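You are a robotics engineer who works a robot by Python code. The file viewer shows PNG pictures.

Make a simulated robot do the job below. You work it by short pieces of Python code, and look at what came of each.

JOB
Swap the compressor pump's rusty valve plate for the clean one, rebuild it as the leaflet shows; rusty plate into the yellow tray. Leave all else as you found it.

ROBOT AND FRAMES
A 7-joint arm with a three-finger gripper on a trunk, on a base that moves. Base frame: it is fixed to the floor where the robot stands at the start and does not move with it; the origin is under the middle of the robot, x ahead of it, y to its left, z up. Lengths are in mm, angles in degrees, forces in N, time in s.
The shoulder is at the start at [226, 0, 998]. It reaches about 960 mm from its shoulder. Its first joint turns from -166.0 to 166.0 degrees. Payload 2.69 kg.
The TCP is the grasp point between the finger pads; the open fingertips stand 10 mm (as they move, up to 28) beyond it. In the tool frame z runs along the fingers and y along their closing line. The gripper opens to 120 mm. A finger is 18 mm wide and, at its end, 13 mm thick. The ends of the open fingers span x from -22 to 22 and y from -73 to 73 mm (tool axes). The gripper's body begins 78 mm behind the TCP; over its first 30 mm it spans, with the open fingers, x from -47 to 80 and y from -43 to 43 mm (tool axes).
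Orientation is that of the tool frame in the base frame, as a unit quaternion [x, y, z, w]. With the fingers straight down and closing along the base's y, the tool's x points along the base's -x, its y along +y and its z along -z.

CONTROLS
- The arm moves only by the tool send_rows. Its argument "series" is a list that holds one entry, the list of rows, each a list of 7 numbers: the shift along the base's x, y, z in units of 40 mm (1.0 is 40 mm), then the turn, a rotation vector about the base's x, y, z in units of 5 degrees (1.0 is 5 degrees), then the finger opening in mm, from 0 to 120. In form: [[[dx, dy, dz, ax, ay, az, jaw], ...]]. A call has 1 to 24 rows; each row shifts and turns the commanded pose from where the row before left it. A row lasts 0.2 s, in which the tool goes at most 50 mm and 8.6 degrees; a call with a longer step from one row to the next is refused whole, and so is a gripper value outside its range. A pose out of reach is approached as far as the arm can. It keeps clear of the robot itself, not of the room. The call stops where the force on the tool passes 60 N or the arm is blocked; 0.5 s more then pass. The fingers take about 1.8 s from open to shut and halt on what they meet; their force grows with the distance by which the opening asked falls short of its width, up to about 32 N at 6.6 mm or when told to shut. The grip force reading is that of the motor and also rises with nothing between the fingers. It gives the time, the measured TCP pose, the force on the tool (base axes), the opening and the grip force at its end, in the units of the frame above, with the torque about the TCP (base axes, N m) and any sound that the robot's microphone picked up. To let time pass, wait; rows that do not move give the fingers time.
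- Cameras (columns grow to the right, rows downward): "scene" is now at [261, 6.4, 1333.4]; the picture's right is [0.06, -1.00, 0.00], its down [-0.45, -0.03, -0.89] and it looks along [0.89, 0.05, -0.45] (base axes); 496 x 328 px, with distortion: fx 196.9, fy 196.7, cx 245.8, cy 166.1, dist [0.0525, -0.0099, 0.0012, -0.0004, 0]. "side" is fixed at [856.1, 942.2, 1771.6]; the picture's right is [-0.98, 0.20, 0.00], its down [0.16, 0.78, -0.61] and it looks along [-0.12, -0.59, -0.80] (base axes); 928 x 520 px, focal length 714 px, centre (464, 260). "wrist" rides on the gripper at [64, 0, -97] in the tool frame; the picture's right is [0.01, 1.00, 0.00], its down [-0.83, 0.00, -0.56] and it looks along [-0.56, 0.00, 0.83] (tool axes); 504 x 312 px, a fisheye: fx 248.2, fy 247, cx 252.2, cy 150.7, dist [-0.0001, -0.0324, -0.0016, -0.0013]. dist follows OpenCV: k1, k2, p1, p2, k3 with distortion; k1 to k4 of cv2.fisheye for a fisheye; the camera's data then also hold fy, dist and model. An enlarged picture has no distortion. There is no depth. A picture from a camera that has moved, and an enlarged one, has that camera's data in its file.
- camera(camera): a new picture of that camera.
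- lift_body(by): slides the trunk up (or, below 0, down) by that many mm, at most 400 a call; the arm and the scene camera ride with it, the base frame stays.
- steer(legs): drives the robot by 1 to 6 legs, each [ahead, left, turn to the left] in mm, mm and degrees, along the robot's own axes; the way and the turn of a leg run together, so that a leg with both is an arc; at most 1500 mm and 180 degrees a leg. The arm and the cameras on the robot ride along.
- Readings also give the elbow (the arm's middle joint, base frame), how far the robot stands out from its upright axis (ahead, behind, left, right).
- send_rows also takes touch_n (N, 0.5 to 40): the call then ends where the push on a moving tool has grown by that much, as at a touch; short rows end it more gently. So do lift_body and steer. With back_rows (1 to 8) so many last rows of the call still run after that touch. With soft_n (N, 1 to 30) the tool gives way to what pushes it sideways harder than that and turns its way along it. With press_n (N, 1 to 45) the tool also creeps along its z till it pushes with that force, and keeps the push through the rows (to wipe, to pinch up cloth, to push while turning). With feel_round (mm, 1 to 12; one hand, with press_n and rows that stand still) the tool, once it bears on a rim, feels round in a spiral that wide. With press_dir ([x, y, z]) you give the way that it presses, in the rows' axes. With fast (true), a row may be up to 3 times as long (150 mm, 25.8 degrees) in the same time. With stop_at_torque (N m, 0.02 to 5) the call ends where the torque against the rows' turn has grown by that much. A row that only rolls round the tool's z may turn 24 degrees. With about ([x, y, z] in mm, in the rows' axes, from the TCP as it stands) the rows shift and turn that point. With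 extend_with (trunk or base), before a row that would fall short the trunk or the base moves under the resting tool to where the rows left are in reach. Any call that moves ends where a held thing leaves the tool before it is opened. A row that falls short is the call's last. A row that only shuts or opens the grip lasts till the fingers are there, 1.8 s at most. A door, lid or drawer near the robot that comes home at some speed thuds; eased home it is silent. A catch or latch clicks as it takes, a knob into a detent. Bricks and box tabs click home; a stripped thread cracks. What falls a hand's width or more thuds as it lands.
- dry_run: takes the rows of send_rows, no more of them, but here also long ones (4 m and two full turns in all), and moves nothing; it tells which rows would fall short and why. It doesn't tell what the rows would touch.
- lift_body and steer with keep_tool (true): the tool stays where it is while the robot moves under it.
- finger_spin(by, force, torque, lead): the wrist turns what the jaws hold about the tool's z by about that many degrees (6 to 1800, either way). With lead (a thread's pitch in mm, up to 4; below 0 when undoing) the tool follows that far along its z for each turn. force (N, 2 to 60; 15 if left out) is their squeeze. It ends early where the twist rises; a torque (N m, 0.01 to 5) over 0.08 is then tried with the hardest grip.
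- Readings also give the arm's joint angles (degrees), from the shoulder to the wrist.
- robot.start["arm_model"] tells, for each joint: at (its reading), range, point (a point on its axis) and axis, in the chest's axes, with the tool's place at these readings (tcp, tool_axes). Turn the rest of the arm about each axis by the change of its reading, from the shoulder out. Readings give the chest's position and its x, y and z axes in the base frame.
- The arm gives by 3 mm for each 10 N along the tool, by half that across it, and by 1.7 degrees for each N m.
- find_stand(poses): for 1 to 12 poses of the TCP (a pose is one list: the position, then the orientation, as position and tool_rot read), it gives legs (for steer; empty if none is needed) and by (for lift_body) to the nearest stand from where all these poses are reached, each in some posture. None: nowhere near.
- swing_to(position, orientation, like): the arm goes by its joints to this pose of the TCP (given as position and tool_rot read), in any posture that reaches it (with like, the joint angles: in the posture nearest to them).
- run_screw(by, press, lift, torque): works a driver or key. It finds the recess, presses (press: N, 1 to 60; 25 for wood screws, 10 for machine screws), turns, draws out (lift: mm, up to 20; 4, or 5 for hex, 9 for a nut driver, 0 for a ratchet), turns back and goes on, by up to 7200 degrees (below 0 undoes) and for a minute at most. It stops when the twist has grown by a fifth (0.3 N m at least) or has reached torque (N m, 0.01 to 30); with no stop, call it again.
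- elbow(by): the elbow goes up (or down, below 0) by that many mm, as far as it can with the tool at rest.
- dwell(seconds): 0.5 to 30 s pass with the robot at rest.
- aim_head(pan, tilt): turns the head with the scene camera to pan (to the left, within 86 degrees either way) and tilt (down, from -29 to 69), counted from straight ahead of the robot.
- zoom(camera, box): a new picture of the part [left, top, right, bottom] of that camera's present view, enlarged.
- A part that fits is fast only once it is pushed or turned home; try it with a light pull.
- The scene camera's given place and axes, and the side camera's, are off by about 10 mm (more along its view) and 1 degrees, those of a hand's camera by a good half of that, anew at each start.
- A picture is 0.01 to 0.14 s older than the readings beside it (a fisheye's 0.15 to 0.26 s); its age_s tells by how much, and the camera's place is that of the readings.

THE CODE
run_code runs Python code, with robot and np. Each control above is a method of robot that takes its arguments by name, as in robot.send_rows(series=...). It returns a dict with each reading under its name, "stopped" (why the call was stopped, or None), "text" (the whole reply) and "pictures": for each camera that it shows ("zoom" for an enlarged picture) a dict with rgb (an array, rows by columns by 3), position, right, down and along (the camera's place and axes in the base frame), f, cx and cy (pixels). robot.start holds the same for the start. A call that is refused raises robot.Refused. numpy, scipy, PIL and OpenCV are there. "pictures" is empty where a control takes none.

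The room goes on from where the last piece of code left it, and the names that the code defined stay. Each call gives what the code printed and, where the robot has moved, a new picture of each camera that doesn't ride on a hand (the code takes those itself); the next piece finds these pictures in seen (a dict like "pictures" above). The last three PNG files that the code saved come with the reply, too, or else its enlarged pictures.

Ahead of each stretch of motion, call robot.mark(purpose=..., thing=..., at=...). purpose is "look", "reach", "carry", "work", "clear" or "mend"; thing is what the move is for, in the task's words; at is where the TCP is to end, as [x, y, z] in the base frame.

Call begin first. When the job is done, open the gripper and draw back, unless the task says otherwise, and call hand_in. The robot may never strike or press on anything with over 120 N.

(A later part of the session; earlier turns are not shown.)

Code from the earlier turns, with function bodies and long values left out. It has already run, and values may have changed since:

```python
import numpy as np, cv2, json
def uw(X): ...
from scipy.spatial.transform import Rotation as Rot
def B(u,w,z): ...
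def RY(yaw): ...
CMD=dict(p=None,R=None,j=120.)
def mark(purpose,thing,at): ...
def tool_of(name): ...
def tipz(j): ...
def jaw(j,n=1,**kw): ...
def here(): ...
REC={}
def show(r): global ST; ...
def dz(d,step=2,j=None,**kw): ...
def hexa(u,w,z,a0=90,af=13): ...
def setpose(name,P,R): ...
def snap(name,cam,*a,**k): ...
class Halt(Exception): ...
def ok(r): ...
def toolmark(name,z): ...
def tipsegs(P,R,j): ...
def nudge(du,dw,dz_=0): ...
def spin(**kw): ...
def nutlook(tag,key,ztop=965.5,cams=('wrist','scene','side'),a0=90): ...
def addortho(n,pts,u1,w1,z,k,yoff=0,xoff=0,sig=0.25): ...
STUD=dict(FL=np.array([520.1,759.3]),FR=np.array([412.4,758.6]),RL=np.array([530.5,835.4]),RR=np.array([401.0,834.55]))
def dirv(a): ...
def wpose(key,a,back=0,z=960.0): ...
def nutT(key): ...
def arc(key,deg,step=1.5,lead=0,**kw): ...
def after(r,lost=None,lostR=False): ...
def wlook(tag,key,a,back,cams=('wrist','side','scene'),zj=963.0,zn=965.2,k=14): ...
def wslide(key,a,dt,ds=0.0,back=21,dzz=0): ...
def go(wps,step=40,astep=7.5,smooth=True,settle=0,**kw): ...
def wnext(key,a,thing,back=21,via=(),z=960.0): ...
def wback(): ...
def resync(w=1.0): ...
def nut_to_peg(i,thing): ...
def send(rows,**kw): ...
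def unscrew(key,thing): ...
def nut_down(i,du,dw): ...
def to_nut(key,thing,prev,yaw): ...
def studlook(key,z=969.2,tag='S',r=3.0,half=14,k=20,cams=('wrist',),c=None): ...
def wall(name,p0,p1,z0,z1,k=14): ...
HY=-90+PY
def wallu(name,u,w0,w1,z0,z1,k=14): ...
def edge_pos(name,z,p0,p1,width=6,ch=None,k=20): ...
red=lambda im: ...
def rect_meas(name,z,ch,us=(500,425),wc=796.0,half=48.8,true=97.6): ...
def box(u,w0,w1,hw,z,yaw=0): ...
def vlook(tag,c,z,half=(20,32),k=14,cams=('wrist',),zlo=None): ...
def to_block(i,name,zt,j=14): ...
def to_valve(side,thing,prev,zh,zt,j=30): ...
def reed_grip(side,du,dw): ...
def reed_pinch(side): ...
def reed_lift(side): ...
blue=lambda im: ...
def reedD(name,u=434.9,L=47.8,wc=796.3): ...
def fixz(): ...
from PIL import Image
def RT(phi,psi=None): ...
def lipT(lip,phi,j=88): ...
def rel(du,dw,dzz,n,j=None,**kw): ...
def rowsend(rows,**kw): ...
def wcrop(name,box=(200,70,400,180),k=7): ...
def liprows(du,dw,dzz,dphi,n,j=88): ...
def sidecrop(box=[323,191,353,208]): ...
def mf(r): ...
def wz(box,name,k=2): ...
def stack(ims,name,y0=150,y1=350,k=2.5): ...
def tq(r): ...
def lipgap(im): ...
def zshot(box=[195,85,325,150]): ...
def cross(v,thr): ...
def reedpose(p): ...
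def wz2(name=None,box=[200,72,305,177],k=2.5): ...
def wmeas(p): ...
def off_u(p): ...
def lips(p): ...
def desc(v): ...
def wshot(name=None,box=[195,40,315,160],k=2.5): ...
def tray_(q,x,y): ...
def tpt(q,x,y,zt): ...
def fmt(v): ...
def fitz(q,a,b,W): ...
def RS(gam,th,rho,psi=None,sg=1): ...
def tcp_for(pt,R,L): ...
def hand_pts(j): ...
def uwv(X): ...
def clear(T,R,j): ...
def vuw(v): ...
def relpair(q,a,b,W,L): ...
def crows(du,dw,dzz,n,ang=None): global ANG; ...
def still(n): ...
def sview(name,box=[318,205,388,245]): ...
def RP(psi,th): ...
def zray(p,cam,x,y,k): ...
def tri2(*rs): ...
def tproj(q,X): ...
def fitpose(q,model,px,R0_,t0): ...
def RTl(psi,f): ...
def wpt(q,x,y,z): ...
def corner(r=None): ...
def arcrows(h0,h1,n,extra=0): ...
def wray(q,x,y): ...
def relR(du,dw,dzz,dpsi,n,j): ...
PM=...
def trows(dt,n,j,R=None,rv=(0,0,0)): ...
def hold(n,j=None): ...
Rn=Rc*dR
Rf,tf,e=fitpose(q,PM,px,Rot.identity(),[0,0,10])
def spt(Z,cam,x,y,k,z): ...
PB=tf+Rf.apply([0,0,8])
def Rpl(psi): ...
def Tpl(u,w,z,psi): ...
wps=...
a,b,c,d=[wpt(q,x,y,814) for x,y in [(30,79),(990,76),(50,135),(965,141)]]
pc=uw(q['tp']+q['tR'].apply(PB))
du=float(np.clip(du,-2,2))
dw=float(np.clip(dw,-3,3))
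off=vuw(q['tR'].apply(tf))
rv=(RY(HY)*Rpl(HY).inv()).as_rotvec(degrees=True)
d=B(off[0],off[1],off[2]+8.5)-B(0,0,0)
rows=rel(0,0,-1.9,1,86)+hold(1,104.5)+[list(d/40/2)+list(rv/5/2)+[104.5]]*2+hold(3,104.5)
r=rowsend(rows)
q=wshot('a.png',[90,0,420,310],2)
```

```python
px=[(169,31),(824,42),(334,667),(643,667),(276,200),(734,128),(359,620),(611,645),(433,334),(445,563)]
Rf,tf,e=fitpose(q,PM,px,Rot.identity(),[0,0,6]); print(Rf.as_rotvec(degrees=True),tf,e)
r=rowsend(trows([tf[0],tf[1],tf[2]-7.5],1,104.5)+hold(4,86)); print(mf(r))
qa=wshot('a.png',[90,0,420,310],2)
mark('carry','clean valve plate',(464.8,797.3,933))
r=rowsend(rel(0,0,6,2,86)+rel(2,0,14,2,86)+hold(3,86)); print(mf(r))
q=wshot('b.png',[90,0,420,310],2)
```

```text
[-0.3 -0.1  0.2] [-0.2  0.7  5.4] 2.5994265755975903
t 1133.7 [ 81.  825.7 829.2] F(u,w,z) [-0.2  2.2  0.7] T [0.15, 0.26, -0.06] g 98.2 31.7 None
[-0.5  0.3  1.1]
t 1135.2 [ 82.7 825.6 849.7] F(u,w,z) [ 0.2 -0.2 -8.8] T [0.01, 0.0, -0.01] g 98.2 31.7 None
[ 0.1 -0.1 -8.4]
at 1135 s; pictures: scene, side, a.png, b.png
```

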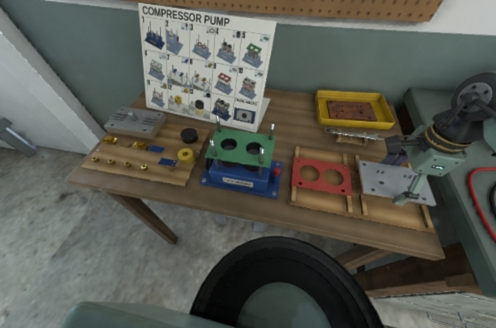

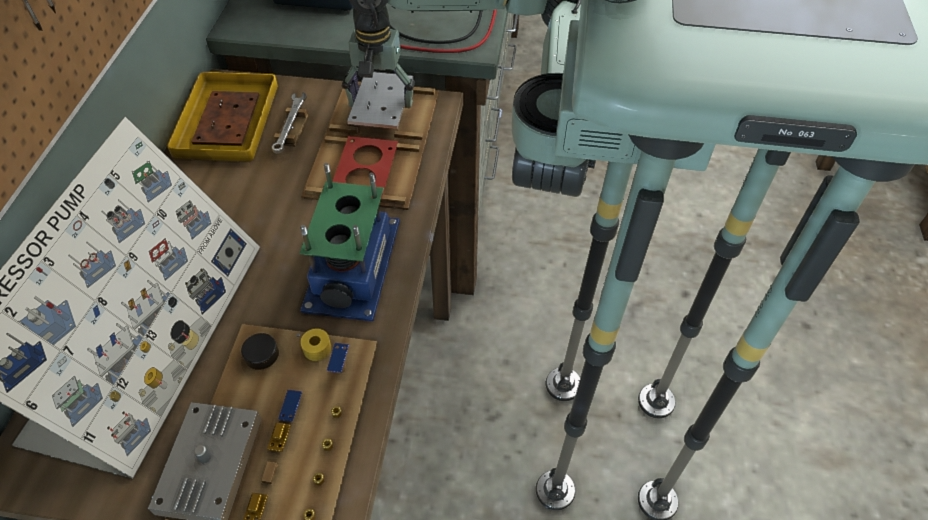

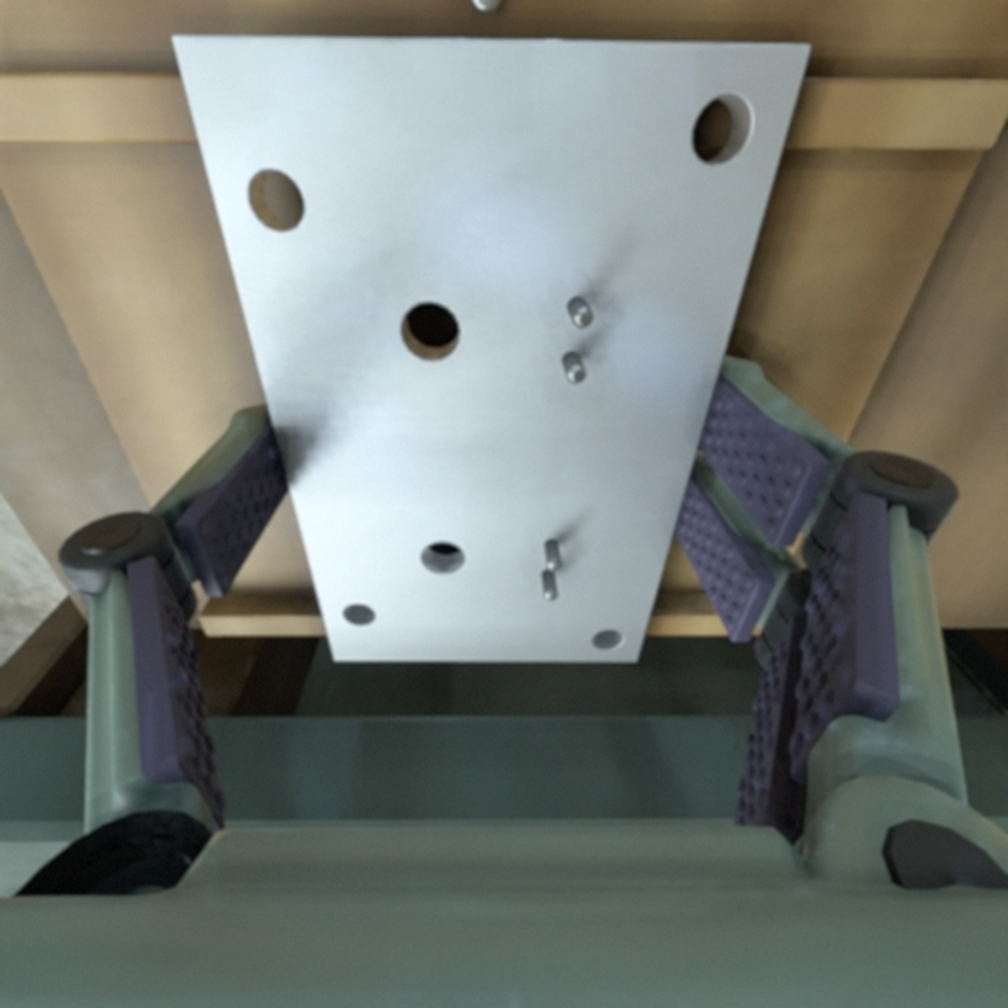

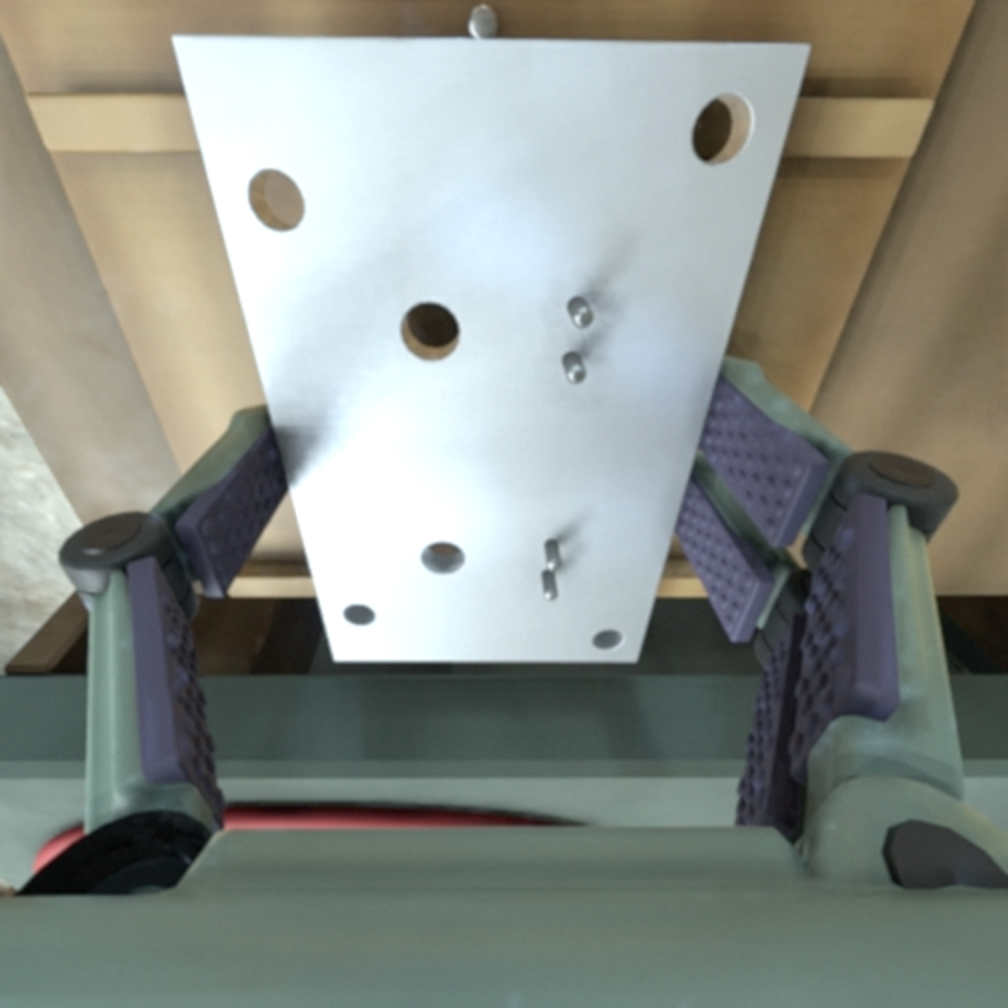

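```python
px=[(172,35),(811,44),(334,661),(638,661),(276,200),(724,129),(359,614),(607,639),(430,331),(443,557)]
Rf,tf,e=fitpose(q,PM,px,Rot.identity(),[0,0,8]); print(Rf.as_rotvec(degrees=True),tf,e)
CMD['R']=RY(HY); CMD['j']=86
wps=[((105,823,895),RY(HY),86,16),((215,813,985),RY(HY),86,26),((290,805,1005),RY(HY),86,26),((440,797.5,1005),RY(HY-0.2),86,26),((464.8,797.3,1001),RY(HY-0.2),86,14),((464.8,797.3,993),RY(HY-0.2),86,5)]
r=go(wps,settle=3)
q=wshot('a.png',[90,0,420,310],2)
print(uw(q['tp']))
z=robot.zoom(camera='scene',box=[195,105,285,170])['pictures']['zoom']; Image.fromarray(z['rgb']).resize((992,648),Image.BICUBIC).save('c.png')
sview('b.png',[280,160,400,265])
```

```text
[-0.4 -0.1  0.2] [-0.3 -0.   7.7] 2.7447303051300196
t1140.5 read [464.8, 797.2, 996.3] F [0.5, -0.2, -9.3] T [-0.03, -0.01, 0.0] g 98.2 31.8 J [52, 113, -61, 123, -54, 99, -10]
    est [464.8, 797.3, 997.0] rot [0.0, 0.0, -90.57] (loaded)
t1141.6 read [464.4, 797.0, 992.6] F [-0.1, -0.5, -9.2] T [-0.02, -0.02, -0.02] g 98.2 32.1 J [52, 113, -62, 123, -55, 98, -10]
    mean force: [-0.15, -0.31, -8.58]
    est [464.8, 797.3, 993.0] rot [0.0, 0.0, -90.57] (loaded)
[464.2 798.2 992.4]
at 1142 s; pictures: scene, side, a.png, c.png, b.png
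```

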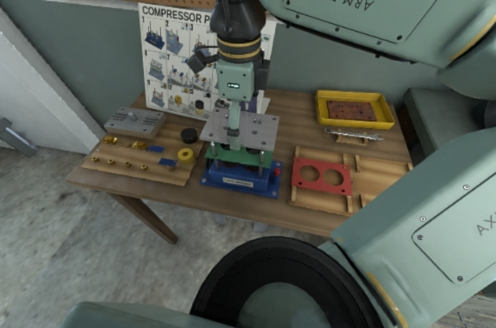

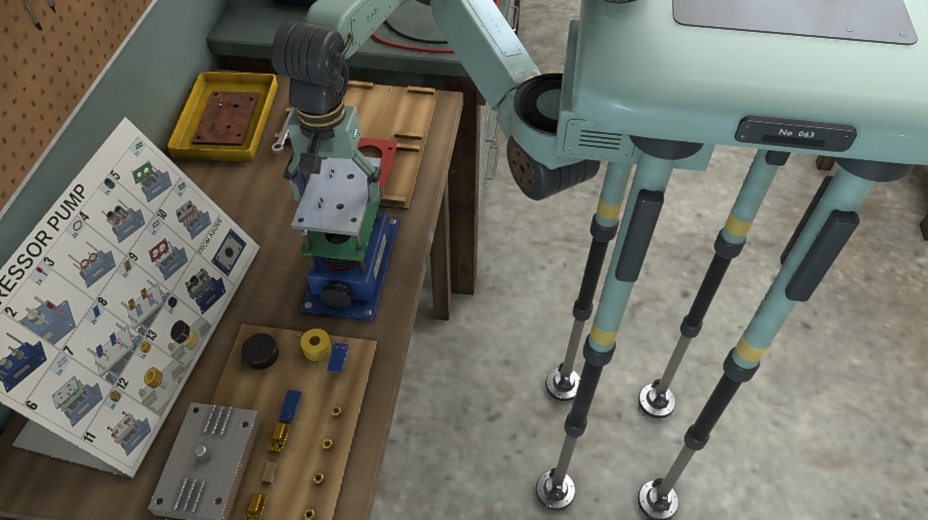

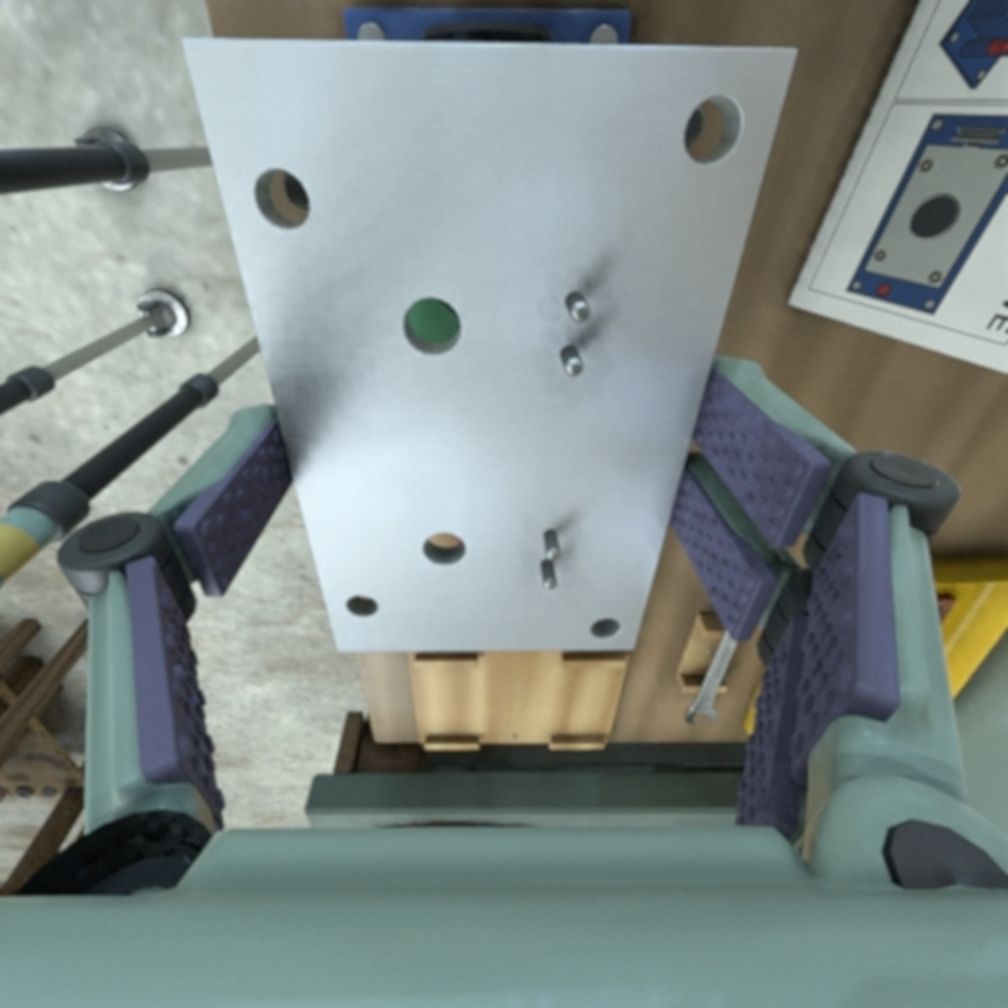

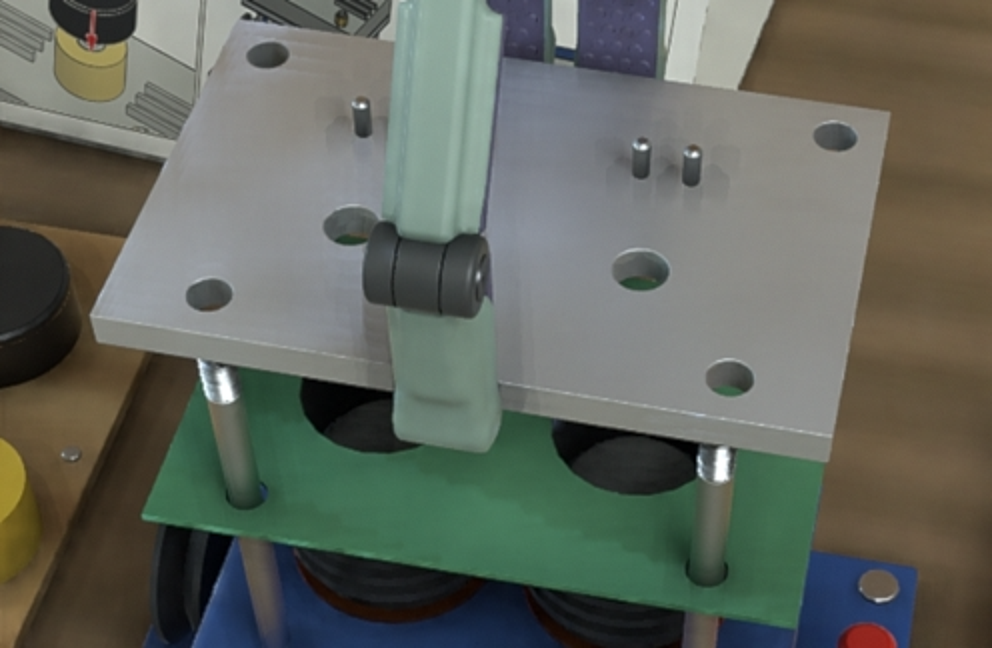

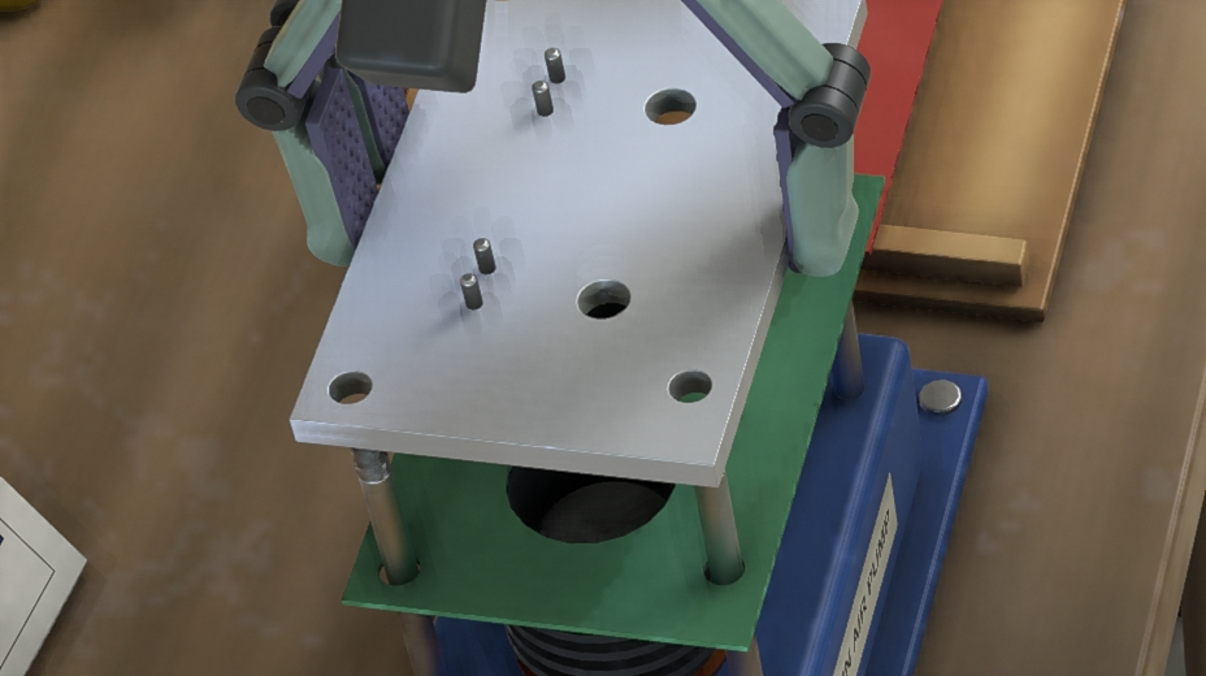

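```python
px=[(183,38),(797,47),(338,651),(636,649),(282,199),(714,129),(362,605),(604,628),(432,325),(444,548)]
Rf,tf,e=fitpose(q,PM,px,Rot.identity(),[0,0,8]); print(Rf.as_rotvec(degrees=True),tf,e)
q0=q
qa=wshot('a.png',[145,30,205,90],1.6); qb=wshot('b.png',[303,10,363,70],1.6)
for n,s in STUD.items():
    X=q['tR'].inv().apply(B(s[0],s[1],969.2)-q['tp']); print(n,fmt(X))
print('holes',[fmt(tf+Rf.apply(p)) for p in PM[4:8]])
```

```text
[0.1 0.1 0.1] [-0.2  0.  11.6] 2.136673681286311
FL [55.50, -39.41, 23.33]
FR [-52.20, -39.11, 23.10]
RL [66.61, 36.59, 23.26]
RR [-62.89, 36.94, 22.98]
holes ['[54.20, -38.02, 11.50]', '[64.91, 38.20, 11.59]', '[-54.60, -38.13, 11.61]', '[-65.49, 38.05, 11.72]']
at 1142 s; pictures: a.png, b.png
```

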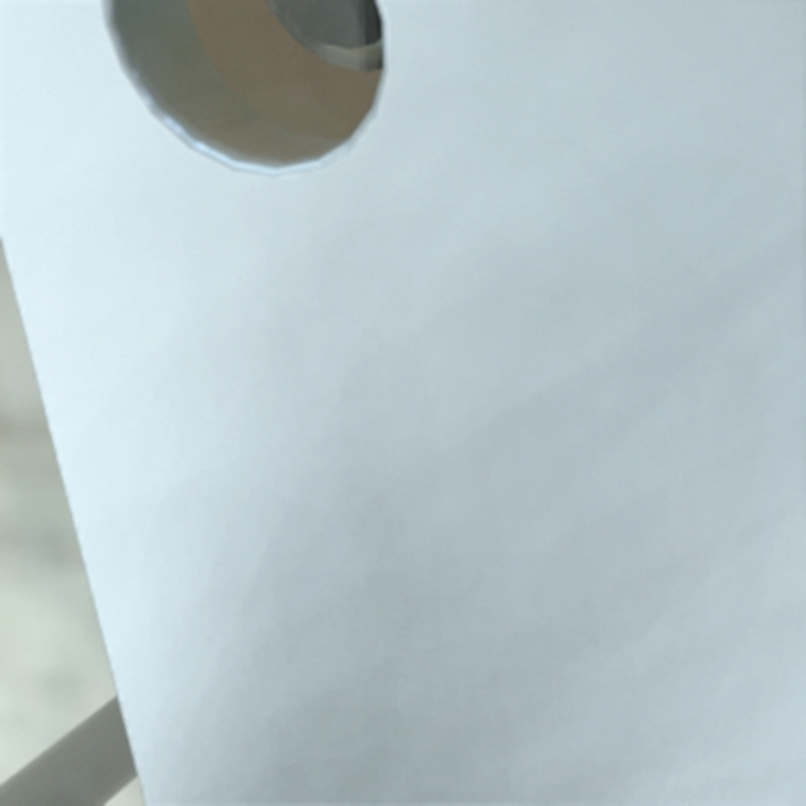

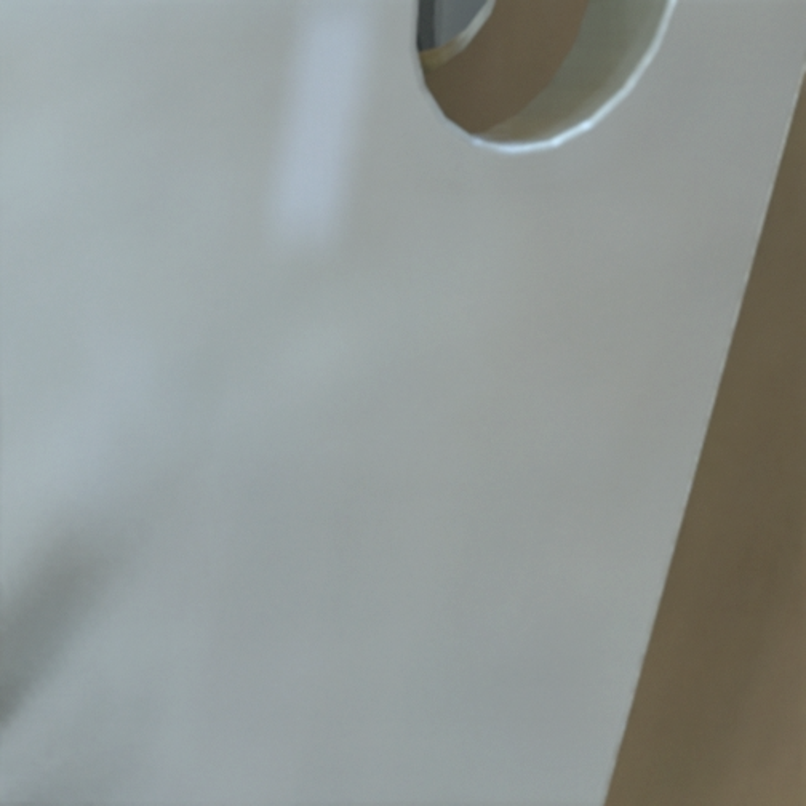

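```python
from PIL import ImageDraw
def circ(q,c,r,n=48): 
    a=np.linspace(0,2*np.pi,n); return [tuple(p) for p in tproj(q,np.c_[c[0]+r*np.cos(a),c[1]+r*np.sin(a),np.full(n,c[2])])]
qa=wshot('a.png',[143,5,183,45],2); qb=wshot('b.png',[320,0,360,40],2)
for qq,nm,i in ((qa,'a.png',4),(qb,'b.png',5)):
    im=Image.open(nm).convert('RGB'); D=ImageDraw.Draw(im); h=tf+Rf.apply(PM[i])
    D.line(circ(qq,h,5),fill=(255,0,0)); D.line(circ(qq,h+[0,0,8],5),fill=(255,255,0)); D.line(circ(qq,[h[0],h[1],23.3],3.2),fill=(0,255,255)); im.save(nm)
```

```text
at 1142 s; pictures: a.png, b.png
```

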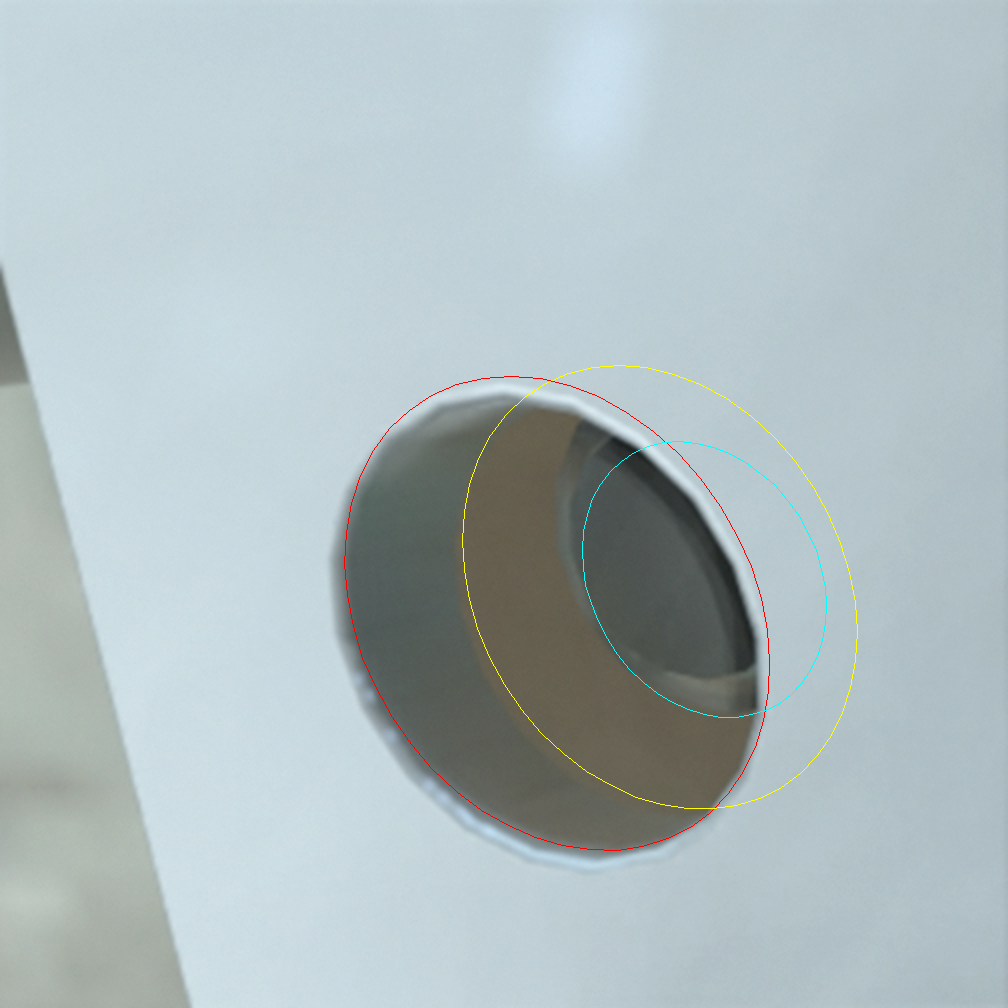

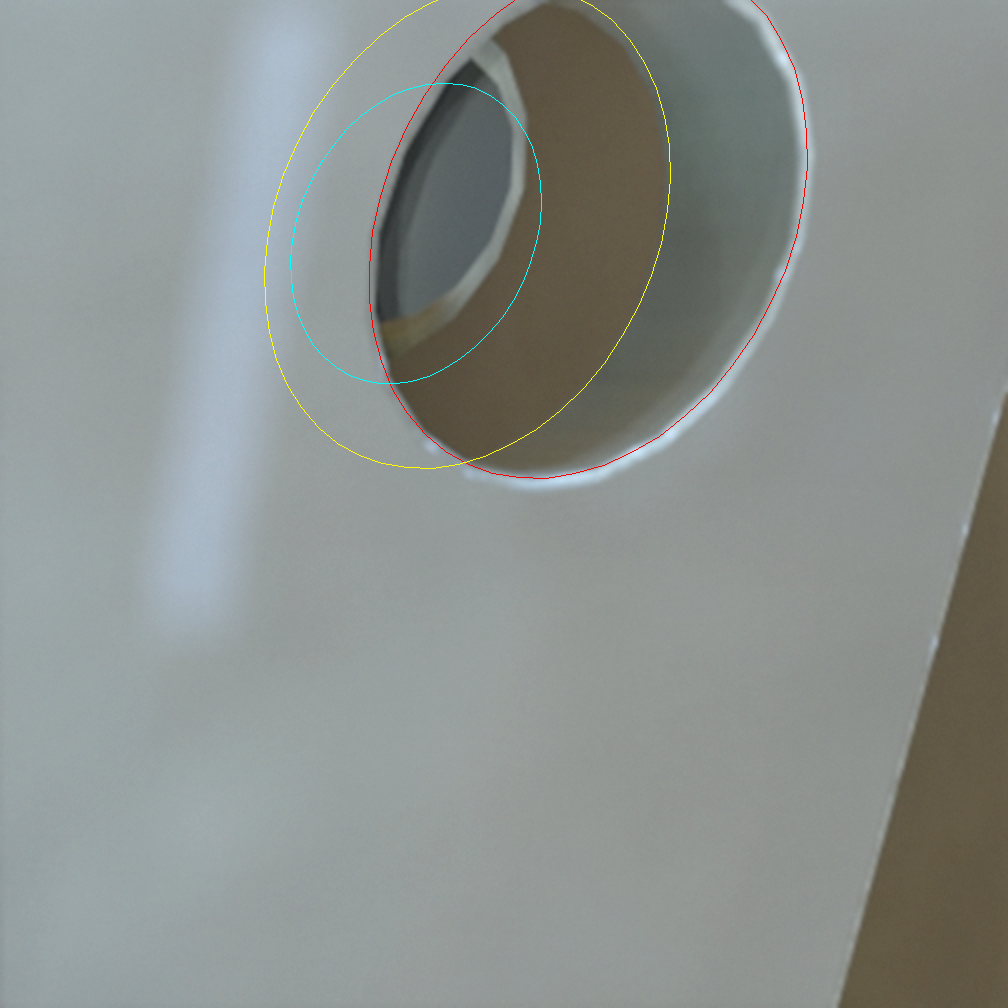

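```python
r=rowsend(relR(1.3,-0.6,-1,0.25,2,86)+rel(0,0,-10,7,86),touch_n=4); CMD['R']=RY(HY+0.05)
r=rowsend(hold(3,86)); print(mf(r))
qa=wshot('a.png',[143,5,183,45],1.5); qb=wshot('b.png',[318,0,366,48],1.5); print(uw(qa['tp']))
z=robot.zoom(camera='scene',box=[195,105,285,170])['pictures']['zoom']; Image.fromarray(z['rgb']).resize((992,648),Image.BICUBIC).save('c.png')
```

```text
t 1143.7 [465.7 795.4 981.8] F(u,w,z) [ 0.4  0.1 -8.8] T [-0.01, 0.01, 0.0] g 98.2 31.9 None
t 1144.4 [465.8 795.3 981.9] F(u,w,z) [-0.   0.5 -8.5] T [0.0, -0.04, -0.02] g 98.2 32.2 None
[-0.1  0.1 -8.7]
[465.1 796.  981.6]
at 1144 s; pictures: scene, side, a.png, b.png, c.png
```

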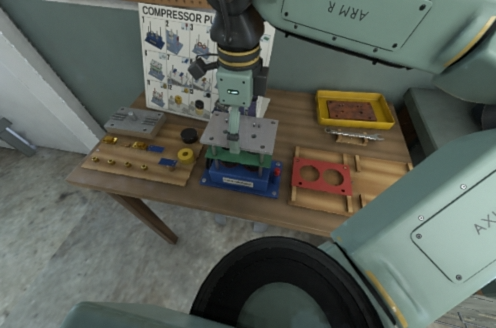

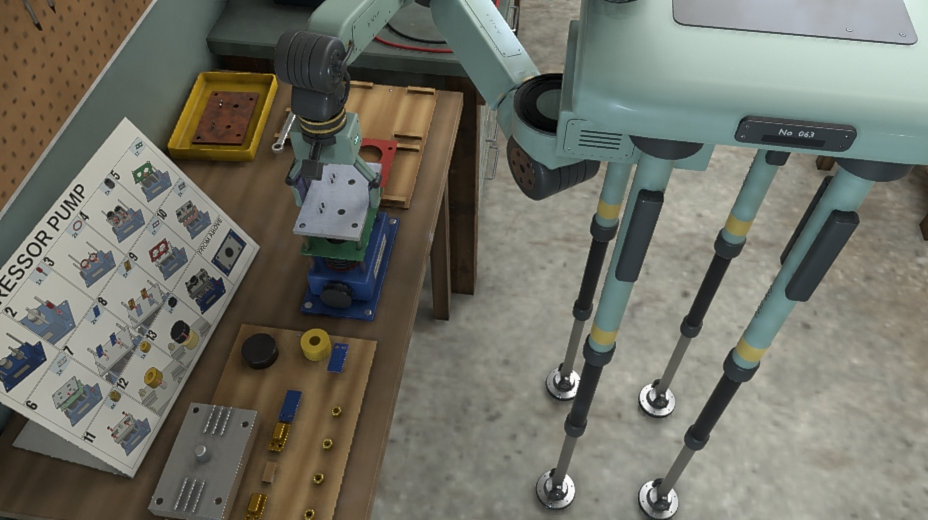

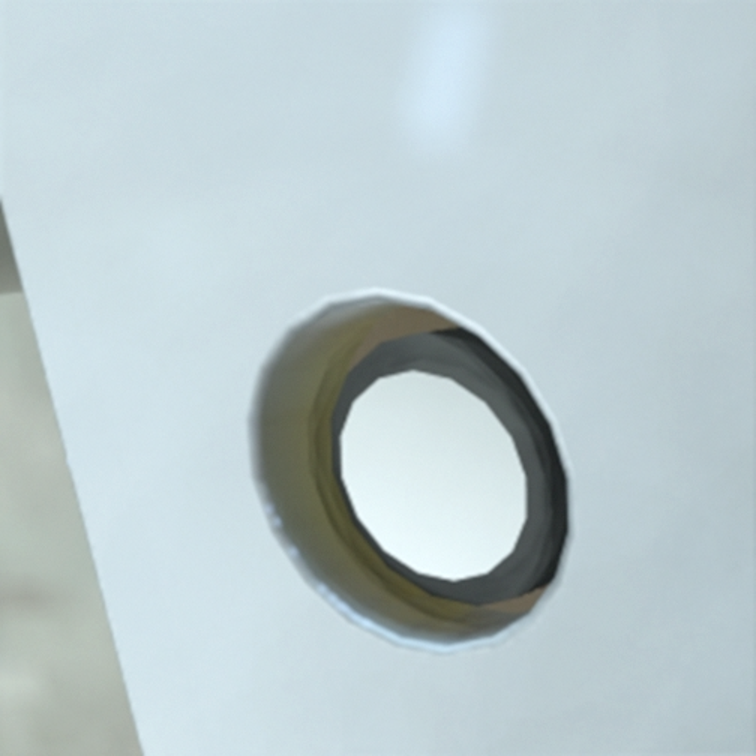

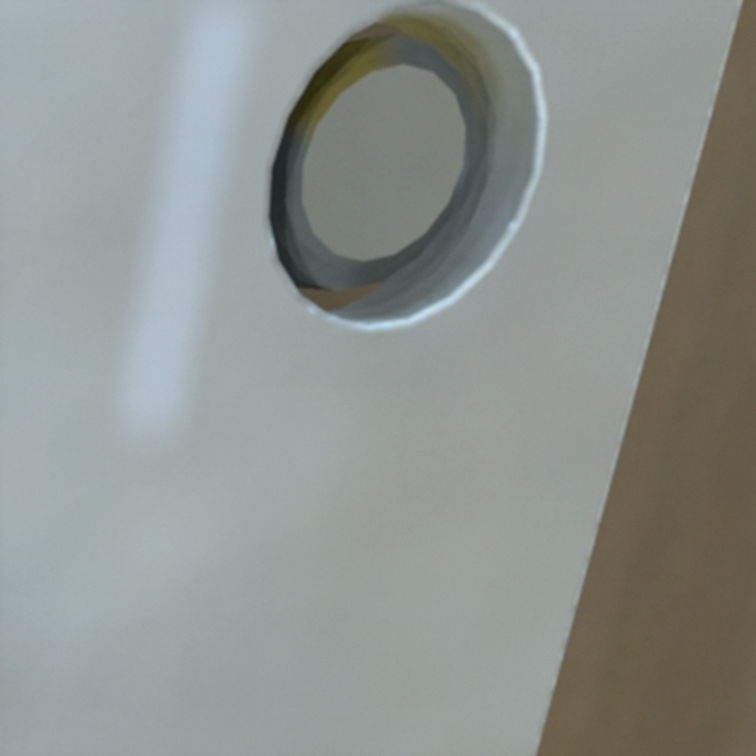

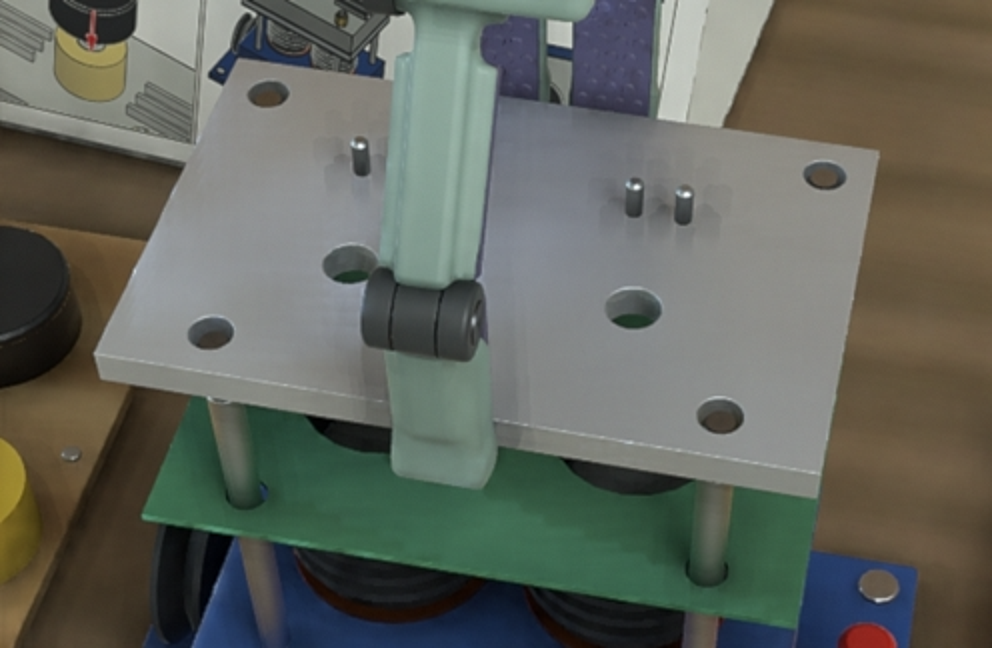

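```python
REC['plate_in']=uw(qa['tp'])
r=rowsend(rel(0,0.2,-38,8,86)+rel(0,0,-12,8,86),touch_n=6)
r=rowsend(hold(3,86)); print(mf(r))
z=robot.zoom(camera='scene',box=[195,118,285,183])['pictures']['zoom']; Image.fromarray(z['rgb']).resize((992,648),Image.BICUBIC).save('c.png')
sview('b.png',[280,175,400,275])
```

```text
t 1148.0 [466.2 795.3 938.4] F(u,w,z) [-1.2 -0.7 -8.4] T [-0.01, -0.01, 0.0] g 98.2 32.8 stopped in row 16: the force on the tool changed by as much as was asked; the commanded pose now lies on the row's line, as far along as the tool got
t 1148.7 [466.2 795.4 938.4] F(u,w,z) [-0.4  0.1 -8.6] T [-0.02, 0.02, 0.03] g 98.2 31.9 None
[-0.4  0.  -8.4]
at 1149 s; pictures: scene, side, c.png, b.png
```

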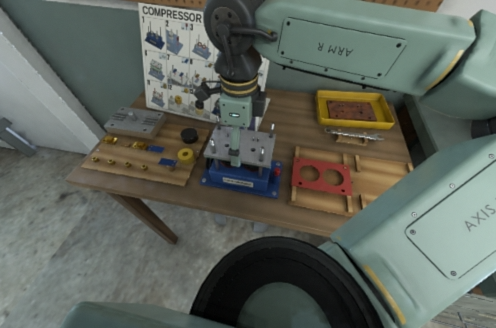

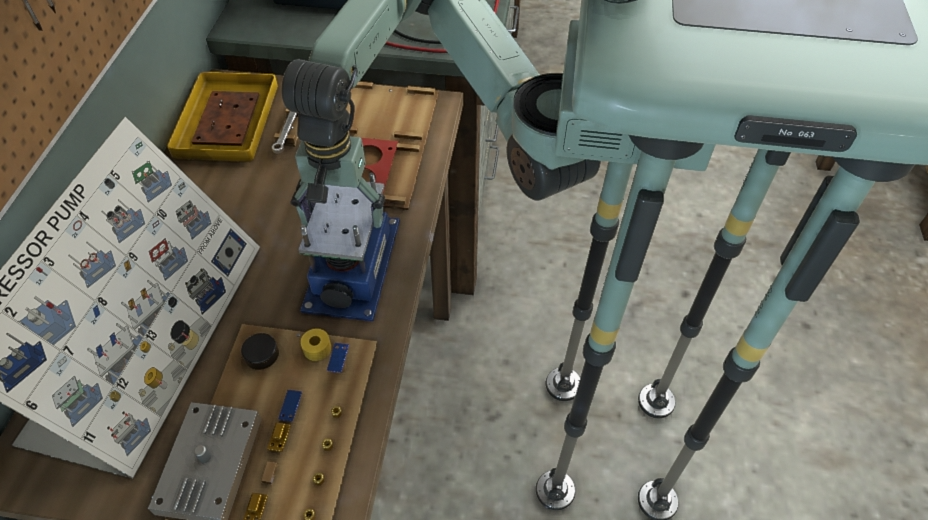

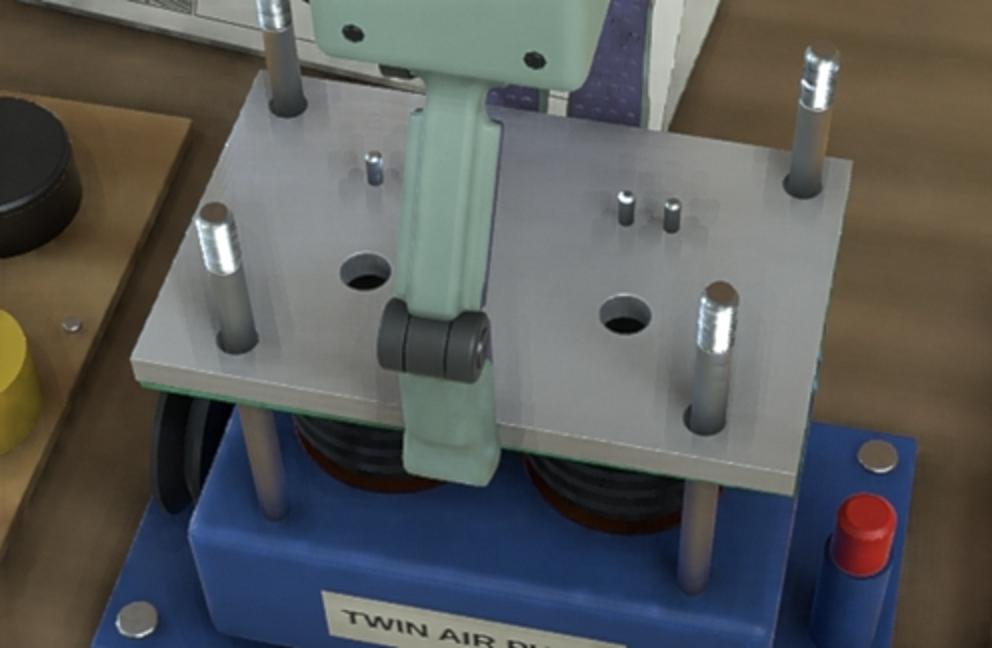

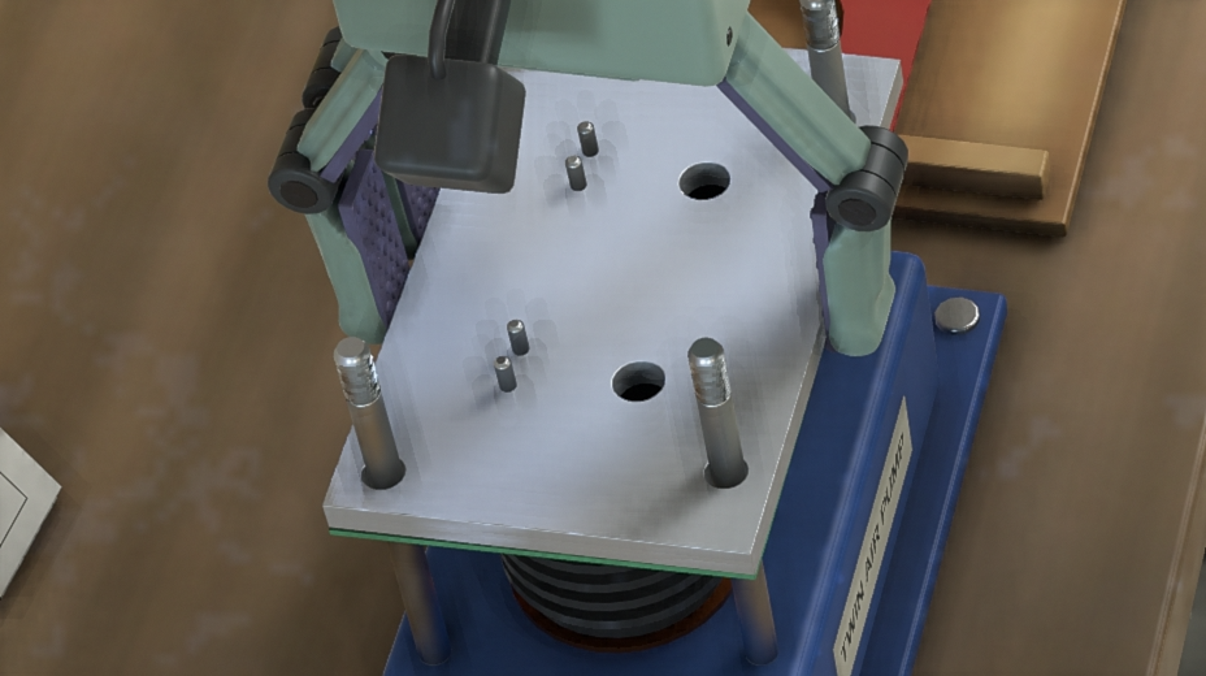

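```python
mark('clear','clean valve plate',(466,796,1005))
r=rowsend(rel(0,0,-0.8,1,86)+hold(2,106))
CMD['R']=RY(HY+0.05); CMD['j']=106
r=go([((466,796,975),RY(HY),106,20),((468,796,1003),RY(HY),106,20)],smooth=False,settle=2)
q=wshot('a.png',[130,10,380,260],2); print(uw(q['tp']))
z=robot.zoom(camera='scene',box=[195,118,285,183])['pictures']['zoom']; Image.fromarray(z['rgb']).resize((992,648),Image.BICUBIC).save('c.png')
sview('b.png',[280,175,400,275])
```

```text
t 1149.6 [466.  795.5 935.8] F(u,w,z) [ 0.4 -0.1 -0.5] T [0.0, -0.01, 0.02] g 105.7 0.0 None
t1150.9 read [468.2, 797.8, 1005.2] F [-1.1, 0.5, -1.1] T [-0.01, -0.02, -0.01] g 105.7 0.2 J [52, 114, -61, 122, -54, 99, -10]
    mean force: [0.14, -0.08, 0.26]
    est [467.77, 797.23, 1004.7] rot [0.03, -0.05, -90.49] resid [-0.3, 1.6, 2.2] [0.08, -0.02, -0.18]
[ 467.2  797.3 1005.1]
at 1151 s; pictures: scene, side, a.png, c.png, b.png
```

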